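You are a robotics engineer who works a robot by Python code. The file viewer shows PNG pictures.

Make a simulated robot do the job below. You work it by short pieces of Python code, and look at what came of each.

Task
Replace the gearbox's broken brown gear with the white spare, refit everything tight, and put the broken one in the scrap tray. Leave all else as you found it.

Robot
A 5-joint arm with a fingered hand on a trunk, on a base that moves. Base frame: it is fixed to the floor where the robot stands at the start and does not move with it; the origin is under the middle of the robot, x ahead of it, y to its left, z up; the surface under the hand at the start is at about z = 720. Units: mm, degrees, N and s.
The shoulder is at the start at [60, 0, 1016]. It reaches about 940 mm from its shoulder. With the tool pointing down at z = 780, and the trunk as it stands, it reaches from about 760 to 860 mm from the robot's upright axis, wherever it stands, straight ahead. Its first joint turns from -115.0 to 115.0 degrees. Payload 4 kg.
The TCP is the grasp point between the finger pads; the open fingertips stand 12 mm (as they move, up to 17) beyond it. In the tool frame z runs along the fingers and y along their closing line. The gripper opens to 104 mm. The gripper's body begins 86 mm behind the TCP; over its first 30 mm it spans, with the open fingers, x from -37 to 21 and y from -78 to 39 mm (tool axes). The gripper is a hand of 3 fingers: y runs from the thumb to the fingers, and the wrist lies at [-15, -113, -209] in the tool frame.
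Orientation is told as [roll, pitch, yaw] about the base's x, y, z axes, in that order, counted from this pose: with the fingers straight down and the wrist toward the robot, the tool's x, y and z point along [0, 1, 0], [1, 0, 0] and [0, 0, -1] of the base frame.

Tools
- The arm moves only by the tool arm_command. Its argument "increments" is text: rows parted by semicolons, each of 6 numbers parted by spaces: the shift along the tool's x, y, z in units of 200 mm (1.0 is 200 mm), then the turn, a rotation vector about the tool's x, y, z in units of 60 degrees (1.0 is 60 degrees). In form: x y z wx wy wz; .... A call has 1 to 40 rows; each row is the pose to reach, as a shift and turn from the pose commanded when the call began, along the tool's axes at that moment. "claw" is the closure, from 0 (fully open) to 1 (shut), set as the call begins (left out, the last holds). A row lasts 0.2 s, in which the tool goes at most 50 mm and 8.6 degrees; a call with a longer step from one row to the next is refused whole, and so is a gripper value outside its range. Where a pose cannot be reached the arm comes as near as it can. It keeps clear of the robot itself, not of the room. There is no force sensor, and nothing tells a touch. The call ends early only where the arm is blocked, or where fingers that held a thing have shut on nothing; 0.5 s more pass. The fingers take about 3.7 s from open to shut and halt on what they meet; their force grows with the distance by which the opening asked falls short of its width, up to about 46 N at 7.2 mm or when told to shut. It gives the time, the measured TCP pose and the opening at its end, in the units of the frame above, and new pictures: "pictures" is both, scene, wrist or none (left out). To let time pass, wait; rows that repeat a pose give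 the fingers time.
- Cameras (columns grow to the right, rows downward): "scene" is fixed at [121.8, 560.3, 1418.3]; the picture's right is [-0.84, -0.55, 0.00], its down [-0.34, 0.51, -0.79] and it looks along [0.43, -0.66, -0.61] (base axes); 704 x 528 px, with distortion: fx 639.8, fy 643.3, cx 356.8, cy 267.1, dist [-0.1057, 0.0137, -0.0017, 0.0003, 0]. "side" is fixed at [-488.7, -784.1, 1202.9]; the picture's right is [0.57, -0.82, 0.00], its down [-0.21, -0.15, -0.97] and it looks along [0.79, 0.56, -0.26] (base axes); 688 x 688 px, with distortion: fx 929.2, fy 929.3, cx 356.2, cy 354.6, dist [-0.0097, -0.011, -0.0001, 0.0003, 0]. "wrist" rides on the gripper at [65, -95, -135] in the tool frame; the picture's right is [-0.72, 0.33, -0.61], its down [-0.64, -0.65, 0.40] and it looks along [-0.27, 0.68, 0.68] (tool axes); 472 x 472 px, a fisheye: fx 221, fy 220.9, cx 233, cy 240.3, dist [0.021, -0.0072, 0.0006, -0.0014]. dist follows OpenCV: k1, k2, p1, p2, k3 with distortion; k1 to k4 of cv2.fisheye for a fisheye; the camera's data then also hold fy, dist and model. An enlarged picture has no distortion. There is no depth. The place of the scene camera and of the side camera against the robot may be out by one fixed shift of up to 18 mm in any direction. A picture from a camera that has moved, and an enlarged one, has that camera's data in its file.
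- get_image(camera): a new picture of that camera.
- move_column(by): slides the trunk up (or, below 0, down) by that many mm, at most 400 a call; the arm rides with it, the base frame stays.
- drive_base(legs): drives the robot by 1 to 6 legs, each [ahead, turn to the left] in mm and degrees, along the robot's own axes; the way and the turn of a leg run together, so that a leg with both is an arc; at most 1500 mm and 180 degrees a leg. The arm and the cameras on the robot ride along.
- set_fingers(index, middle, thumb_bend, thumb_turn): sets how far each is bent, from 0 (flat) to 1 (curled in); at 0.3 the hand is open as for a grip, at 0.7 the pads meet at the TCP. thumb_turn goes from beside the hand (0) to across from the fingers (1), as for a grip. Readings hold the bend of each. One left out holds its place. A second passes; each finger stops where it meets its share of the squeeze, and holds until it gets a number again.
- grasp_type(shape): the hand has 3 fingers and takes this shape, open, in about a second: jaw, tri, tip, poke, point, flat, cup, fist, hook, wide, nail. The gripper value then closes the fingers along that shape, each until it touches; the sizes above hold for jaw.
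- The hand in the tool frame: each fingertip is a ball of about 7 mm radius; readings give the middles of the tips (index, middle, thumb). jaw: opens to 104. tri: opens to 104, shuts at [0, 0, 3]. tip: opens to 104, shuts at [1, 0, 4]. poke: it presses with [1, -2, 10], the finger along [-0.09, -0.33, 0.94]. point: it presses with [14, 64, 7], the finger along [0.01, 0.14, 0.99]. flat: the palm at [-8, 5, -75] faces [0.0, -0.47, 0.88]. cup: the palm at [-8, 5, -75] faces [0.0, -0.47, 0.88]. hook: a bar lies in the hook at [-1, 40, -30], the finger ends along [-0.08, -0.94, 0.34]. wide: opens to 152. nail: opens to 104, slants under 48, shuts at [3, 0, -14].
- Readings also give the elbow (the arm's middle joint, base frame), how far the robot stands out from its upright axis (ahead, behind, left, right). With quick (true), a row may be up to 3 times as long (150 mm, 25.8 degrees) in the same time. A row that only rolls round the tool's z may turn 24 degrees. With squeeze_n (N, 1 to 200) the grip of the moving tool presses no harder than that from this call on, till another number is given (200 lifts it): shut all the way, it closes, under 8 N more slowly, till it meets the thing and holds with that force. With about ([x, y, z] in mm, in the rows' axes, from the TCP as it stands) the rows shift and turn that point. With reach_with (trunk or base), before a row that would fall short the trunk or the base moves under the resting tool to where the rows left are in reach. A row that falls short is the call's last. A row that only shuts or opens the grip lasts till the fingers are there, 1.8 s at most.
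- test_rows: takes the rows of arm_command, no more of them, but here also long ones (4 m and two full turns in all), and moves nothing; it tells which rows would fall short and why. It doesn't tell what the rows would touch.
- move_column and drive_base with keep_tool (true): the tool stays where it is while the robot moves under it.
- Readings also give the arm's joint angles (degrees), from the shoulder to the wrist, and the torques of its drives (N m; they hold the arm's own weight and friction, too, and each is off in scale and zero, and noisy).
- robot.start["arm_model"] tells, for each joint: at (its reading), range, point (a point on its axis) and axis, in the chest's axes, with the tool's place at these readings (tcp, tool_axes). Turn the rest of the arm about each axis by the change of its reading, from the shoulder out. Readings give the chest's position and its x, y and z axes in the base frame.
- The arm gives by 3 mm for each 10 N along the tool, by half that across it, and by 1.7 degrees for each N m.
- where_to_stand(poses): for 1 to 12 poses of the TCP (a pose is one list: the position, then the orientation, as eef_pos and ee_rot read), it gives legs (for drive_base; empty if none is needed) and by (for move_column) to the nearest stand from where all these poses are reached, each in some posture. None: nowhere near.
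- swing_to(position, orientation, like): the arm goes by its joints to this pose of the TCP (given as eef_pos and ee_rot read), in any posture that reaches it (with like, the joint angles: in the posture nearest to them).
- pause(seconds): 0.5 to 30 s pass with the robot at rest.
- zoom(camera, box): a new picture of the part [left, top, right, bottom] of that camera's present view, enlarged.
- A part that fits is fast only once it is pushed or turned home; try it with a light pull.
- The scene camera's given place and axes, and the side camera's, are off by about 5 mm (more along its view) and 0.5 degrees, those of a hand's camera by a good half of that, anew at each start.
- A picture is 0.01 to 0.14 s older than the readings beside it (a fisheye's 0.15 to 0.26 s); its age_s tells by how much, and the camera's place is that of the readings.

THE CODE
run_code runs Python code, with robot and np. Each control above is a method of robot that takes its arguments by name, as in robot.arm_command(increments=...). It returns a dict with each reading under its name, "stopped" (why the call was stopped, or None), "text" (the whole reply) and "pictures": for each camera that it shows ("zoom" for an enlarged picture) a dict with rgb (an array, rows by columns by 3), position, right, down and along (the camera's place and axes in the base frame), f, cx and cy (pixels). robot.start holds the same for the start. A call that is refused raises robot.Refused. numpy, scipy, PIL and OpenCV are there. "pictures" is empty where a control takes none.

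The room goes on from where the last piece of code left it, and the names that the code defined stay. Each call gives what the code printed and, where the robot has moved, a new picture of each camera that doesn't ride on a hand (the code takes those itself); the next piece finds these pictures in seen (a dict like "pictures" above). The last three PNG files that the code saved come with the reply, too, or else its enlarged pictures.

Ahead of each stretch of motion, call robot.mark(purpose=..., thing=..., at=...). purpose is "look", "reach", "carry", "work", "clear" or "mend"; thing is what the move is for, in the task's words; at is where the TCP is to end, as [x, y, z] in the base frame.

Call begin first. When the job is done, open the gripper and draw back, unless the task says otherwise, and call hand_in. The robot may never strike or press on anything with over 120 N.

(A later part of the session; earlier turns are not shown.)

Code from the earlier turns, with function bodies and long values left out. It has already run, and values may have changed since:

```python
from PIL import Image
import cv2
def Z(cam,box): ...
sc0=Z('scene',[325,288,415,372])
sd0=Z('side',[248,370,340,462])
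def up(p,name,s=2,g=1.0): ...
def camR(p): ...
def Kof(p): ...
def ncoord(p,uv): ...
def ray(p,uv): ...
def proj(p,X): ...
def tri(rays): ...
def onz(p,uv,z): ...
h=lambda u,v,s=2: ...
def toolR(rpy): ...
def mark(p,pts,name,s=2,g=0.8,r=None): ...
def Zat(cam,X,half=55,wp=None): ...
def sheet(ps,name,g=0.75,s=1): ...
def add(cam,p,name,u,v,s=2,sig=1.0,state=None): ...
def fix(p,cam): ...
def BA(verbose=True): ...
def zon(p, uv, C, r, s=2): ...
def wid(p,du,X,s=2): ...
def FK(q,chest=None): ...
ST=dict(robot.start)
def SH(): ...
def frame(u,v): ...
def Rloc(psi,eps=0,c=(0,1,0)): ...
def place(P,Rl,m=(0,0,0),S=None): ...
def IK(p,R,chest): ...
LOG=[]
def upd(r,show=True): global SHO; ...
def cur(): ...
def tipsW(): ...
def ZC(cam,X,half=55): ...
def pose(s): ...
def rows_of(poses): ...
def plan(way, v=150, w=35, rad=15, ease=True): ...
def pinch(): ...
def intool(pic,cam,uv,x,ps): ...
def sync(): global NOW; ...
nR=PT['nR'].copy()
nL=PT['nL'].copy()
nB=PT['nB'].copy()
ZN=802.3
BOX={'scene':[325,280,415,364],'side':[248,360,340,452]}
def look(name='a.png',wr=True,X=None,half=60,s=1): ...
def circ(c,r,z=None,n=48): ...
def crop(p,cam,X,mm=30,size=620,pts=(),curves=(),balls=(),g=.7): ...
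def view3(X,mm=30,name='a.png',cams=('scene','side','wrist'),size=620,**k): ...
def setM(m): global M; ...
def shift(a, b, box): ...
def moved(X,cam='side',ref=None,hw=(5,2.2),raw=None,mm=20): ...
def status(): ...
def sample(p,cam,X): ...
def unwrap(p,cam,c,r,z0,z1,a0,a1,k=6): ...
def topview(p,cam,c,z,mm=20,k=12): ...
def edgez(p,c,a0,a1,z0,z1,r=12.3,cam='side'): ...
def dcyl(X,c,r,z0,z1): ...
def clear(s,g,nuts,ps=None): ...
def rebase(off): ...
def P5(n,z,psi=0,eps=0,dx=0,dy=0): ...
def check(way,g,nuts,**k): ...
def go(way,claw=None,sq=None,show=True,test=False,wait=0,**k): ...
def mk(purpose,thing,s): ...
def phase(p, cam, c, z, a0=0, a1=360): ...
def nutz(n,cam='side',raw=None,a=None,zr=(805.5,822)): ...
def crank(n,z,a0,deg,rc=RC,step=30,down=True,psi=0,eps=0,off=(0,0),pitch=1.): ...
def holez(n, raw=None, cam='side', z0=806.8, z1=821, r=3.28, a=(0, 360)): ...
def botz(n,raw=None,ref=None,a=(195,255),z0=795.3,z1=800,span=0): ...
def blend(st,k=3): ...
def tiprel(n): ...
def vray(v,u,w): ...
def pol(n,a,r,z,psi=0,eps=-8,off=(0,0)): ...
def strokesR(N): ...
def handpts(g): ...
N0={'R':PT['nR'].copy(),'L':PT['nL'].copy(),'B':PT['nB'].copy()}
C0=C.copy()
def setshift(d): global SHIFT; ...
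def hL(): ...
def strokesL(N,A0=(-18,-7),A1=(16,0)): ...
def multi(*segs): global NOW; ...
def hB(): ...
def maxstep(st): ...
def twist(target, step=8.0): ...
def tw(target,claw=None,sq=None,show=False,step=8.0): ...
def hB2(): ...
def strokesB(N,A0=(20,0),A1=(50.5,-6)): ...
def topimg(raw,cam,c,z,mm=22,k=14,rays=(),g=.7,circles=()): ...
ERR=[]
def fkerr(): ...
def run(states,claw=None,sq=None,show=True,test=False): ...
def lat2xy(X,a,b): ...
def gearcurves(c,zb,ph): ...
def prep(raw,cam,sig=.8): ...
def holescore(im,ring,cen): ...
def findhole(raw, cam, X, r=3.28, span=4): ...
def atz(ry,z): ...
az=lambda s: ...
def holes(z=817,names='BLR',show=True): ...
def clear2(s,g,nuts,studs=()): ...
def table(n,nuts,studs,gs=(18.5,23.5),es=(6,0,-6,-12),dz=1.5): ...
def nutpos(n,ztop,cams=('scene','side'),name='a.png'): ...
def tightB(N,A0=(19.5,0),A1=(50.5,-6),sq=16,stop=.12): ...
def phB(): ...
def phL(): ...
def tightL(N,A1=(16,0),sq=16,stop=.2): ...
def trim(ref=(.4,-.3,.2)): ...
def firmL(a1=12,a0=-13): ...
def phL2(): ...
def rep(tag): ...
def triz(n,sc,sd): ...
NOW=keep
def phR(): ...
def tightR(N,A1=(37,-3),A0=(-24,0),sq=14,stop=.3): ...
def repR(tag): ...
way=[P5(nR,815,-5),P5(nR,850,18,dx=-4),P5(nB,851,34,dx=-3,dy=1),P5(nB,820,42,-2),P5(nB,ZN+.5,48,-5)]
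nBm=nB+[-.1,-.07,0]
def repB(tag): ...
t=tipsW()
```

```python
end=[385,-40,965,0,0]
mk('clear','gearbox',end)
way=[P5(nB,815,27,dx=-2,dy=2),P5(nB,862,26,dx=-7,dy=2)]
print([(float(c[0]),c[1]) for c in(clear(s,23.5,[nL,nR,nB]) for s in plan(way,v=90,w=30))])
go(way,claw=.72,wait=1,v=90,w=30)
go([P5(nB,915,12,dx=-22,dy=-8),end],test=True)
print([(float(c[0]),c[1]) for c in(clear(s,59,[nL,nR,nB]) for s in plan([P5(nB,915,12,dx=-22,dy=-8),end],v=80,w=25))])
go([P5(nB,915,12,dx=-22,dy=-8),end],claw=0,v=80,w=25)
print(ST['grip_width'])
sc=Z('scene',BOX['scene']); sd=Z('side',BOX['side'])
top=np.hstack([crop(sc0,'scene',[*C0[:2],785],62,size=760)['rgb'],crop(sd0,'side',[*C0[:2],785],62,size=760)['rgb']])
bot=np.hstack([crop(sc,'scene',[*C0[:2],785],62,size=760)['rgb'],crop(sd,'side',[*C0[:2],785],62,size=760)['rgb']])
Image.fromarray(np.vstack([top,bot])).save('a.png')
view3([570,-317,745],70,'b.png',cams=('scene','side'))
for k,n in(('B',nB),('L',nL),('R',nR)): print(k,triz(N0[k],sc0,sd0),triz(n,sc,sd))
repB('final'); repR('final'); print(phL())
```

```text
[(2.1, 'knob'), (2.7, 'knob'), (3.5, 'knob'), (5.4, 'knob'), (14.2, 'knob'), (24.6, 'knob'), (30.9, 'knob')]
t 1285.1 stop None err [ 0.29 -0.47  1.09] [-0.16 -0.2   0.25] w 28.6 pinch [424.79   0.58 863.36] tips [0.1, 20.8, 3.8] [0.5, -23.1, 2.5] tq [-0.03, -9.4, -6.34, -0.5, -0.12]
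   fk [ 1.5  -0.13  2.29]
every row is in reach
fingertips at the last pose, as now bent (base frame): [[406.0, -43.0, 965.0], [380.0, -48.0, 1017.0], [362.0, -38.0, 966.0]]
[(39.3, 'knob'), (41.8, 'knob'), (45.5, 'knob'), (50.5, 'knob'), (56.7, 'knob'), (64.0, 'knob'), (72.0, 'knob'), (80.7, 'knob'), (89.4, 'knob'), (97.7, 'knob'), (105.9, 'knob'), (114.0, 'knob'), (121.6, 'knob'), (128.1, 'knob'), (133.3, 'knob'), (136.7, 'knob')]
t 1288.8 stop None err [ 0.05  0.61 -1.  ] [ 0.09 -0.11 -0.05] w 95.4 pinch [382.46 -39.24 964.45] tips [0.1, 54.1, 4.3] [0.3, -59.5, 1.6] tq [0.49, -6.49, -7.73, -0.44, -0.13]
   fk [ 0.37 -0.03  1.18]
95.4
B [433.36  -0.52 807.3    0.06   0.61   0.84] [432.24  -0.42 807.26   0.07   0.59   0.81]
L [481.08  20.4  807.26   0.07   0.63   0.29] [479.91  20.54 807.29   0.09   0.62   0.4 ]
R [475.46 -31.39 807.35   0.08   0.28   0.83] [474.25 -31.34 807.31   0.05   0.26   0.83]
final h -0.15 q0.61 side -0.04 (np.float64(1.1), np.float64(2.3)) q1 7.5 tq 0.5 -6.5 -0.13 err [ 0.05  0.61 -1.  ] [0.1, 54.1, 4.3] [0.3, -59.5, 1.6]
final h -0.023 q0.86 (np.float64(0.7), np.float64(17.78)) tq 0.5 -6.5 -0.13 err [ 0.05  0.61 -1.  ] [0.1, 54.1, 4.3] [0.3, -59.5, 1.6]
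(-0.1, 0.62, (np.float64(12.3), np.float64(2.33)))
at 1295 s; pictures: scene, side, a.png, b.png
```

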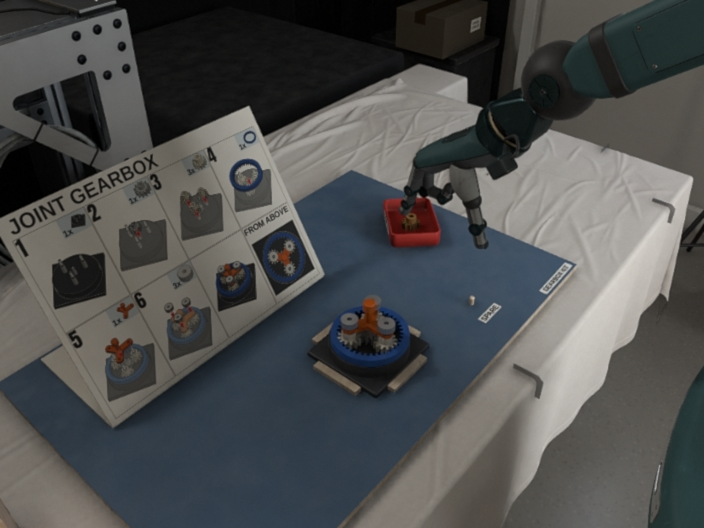

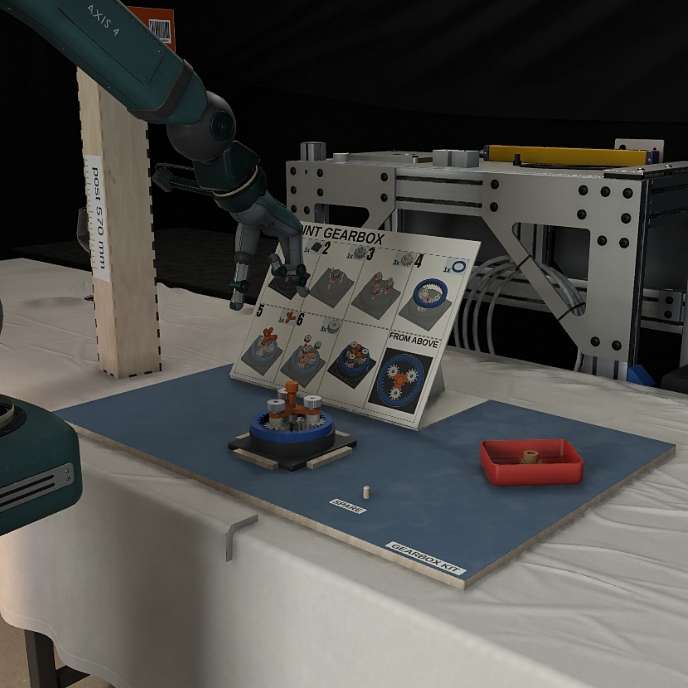

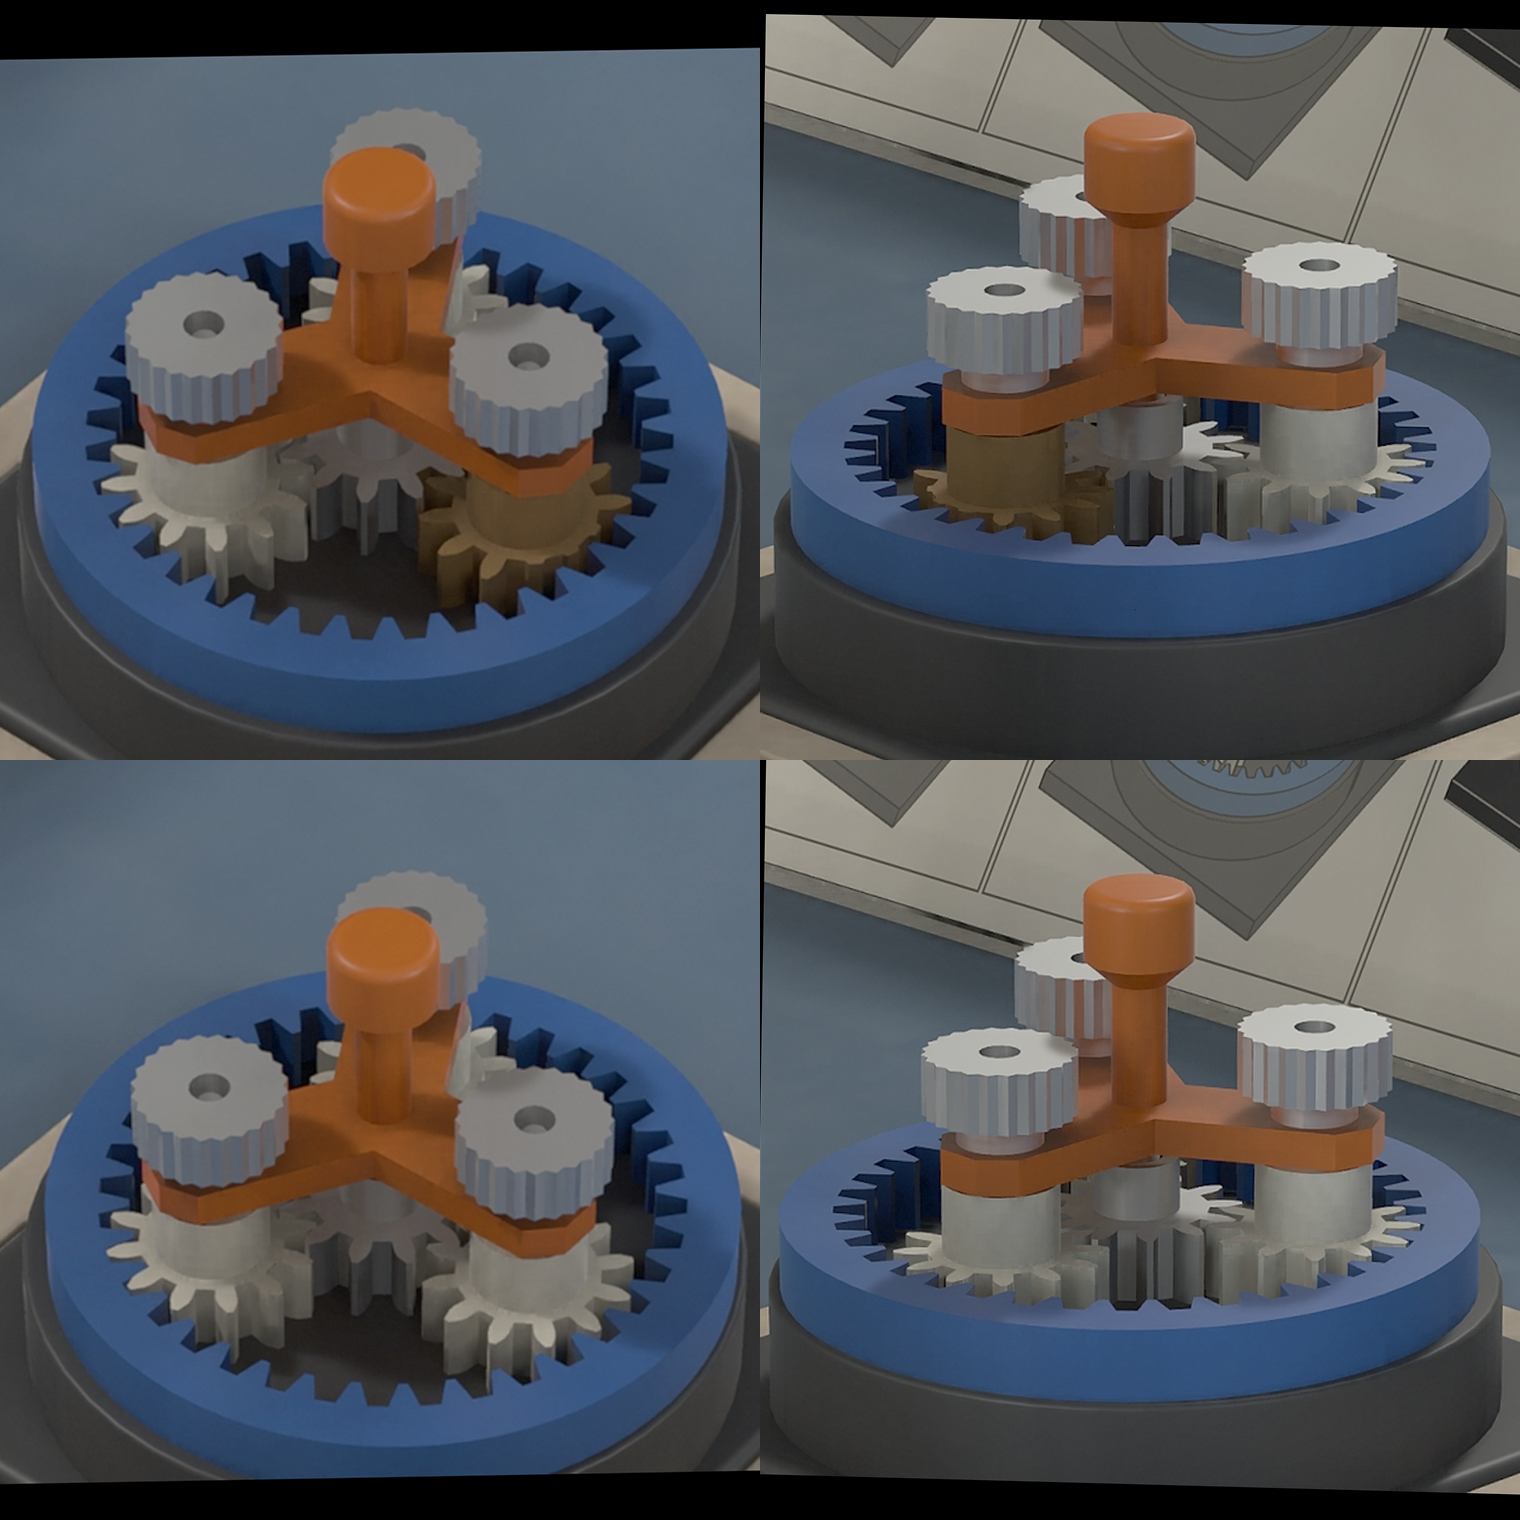

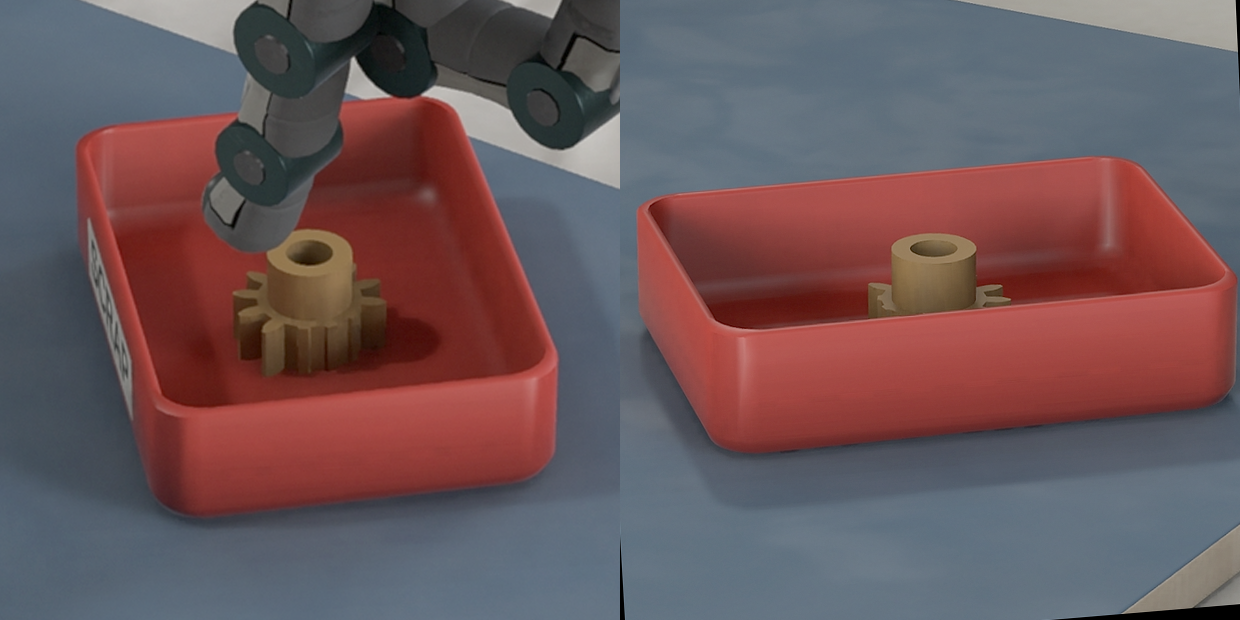

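```python
ims=[]
for nm in('now','now2','sd2','rawA','rawS','q'):
    p=globals()[nm]; im=cv2.resize(p['rgb'],(600,600)).copy(); cv2.putText(im,nm,(10,40),0,1.2,(255,255,0),2); ims.append(im)
Image.fromarray(np.vstack([np.hstack(ims[:3]),np.hstack(ims[3:])])).save('a.png')
for i,r in enumerate(LOG[:210]):
    if r['grip_width']<23 or i<40: print(i,r['clock'],np.round(r['eef_pos']).astype(int),'q7 %.0f'%r['joint angles'][6],'w',r['grip_width'],r['shape'],end=' | ')
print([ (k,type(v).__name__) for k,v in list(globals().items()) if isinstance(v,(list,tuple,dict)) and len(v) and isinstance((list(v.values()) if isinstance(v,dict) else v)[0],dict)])
```

```text
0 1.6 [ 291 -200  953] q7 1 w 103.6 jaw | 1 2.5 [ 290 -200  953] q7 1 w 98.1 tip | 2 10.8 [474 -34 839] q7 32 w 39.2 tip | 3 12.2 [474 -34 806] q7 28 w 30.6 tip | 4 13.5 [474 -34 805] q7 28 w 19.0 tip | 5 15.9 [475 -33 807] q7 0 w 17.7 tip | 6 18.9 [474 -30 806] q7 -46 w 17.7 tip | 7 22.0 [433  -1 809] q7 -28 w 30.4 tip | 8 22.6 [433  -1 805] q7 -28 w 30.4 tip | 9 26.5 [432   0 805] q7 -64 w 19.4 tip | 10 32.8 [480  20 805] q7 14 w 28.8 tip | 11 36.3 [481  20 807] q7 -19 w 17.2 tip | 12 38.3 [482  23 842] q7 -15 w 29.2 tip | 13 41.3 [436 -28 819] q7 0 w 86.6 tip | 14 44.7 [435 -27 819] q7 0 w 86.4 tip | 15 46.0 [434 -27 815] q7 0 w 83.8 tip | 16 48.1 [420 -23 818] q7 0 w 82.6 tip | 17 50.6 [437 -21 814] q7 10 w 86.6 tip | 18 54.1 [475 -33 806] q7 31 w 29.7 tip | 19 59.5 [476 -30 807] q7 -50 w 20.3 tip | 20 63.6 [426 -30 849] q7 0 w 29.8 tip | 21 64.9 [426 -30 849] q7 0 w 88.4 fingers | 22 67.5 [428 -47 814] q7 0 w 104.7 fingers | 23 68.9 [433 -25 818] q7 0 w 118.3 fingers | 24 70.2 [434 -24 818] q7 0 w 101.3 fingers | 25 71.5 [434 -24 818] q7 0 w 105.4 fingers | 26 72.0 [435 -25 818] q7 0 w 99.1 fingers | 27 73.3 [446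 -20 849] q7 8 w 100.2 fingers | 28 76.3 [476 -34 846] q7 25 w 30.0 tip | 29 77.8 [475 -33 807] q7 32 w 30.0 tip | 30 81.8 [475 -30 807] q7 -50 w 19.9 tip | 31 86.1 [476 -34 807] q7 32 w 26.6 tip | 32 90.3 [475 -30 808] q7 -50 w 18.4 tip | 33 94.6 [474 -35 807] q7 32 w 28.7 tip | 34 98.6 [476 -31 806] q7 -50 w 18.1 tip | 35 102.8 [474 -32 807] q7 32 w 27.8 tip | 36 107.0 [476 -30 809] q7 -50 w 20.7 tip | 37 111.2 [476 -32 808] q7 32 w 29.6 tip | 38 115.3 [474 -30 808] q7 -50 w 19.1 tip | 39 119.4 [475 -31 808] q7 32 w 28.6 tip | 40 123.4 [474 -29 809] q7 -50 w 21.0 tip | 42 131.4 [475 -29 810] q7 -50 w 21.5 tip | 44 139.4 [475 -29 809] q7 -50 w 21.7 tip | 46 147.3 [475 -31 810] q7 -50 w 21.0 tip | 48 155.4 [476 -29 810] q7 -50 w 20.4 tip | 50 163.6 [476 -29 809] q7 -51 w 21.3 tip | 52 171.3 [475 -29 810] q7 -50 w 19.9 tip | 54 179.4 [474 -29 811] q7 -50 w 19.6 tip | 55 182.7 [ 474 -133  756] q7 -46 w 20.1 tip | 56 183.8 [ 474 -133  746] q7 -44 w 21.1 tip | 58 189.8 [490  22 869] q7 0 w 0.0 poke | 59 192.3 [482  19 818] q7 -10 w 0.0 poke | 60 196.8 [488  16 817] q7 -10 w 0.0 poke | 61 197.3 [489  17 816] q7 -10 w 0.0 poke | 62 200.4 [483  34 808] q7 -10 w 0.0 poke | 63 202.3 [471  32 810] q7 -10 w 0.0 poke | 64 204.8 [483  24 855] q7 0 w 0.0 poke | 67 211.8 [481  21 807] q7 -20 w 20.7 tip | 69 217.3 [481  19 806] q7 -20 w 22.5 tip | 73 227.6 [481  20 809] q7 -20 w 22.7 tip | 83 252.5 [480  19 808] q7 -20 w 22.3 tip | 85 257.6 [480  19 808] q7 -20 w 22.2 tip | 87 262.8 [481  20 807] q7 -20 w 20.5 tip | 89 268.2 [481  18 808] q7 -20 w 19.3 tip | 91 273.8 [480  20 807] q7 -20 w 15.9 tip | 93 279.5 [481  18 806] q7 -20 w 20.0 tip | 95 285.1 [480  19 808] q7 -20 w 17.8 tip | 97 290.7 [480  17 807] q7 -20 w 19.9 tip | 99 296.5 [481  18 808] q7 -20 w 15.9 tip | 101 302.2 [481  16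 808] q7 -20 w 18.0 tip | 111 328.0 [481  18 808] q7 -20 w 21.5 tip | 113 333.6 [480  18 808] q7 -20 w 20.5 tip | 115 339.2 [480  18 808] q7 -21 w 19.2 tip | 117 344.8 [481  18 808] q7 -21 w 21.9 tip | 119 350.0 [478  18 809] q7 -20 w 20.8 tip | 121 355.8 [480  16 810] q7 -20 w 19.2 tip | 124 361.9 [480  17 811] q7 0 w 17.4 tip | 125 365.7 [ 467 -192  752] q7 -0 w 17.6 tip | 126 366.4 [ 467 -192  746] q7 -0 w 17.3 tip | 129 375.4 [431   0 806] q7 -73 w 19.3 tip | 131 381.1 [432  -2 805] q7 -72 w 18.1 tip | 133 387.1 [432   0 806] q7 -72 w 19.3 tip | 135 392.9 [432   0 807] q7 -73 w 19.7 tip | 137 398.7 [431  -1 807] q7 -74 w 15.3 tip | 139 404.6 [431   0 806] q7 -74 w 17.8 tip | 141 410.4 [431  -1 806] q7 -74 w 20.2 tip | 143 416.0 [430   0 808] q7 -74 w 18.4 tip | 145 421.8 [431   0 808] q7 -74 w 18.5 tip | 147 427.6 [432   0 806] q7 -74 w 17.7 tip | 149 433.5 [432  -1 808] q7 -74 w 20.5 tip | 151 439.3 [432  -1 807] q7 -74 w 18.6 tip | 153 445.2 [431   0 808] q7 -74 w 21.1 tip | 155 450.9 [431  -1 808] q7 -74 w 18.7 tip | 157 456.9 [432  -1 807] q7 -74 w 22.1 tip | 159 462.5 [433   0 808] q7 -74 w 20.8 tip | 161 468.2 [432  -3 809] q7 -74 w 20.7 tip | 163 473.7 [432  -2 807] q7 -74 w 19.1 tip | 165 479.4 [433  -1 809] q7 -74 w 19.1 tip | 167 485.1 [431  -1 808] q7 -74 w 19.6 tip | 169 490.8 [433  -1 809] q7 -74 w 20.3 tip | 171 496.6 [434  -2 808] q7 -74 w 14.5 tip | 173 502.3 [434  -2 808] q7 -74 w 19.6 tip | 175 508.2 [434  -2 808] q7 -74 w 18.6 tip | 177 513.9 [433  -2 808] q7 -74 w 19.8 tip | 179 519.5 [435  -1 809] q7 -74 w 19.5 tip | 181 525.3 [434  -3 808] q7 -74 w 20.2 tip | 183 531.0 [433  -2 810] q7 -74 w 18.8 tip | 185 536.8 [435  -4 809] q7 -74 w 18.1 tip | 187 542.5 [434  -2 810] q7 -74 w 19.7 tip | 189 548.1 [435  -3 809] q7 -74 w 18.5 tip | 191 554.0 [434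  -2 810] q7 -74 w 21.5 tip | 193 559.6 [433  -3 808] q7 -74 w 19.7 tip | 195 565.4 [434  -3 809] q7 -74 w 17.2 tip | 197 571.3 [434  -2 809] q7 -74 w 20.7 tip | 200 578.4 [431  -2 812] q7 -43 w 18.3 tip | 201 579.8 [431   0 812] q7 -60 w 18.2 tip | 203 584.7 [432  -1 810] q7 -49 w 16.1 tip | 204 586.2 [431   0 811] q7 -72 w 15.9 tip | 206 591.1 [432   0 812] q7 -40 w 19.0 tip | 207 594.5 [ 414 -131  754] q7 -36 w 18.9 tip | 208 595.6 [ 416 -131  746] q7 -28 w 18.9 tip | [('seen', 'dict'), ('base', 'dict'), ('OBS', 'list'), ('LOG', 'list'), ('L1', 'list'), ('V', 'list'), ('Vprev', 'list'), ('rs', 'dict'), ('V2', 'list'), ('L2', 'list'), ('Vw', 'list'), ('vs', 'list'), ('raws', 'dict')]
at 1295 s; pictures: a.png
```

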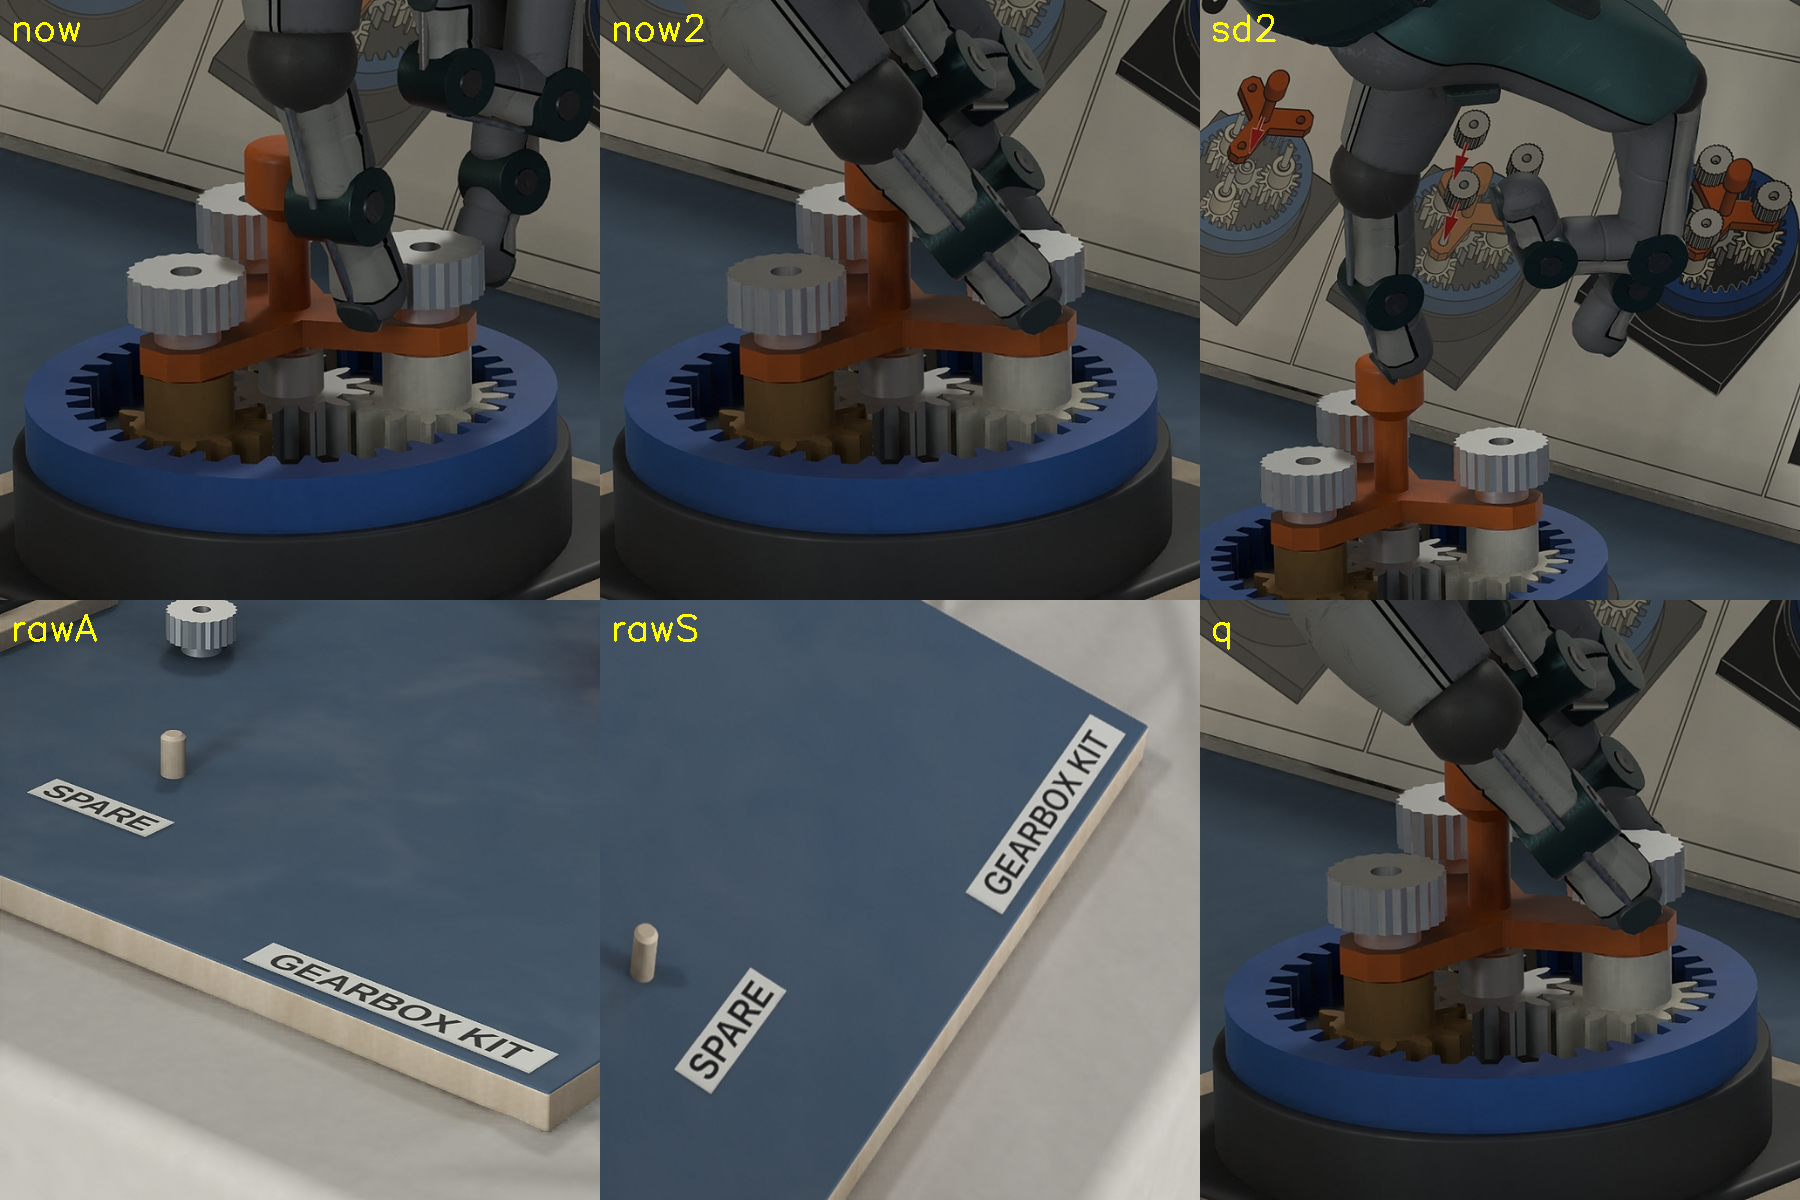

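Request:
hand_in()

```text
Handed in.
```

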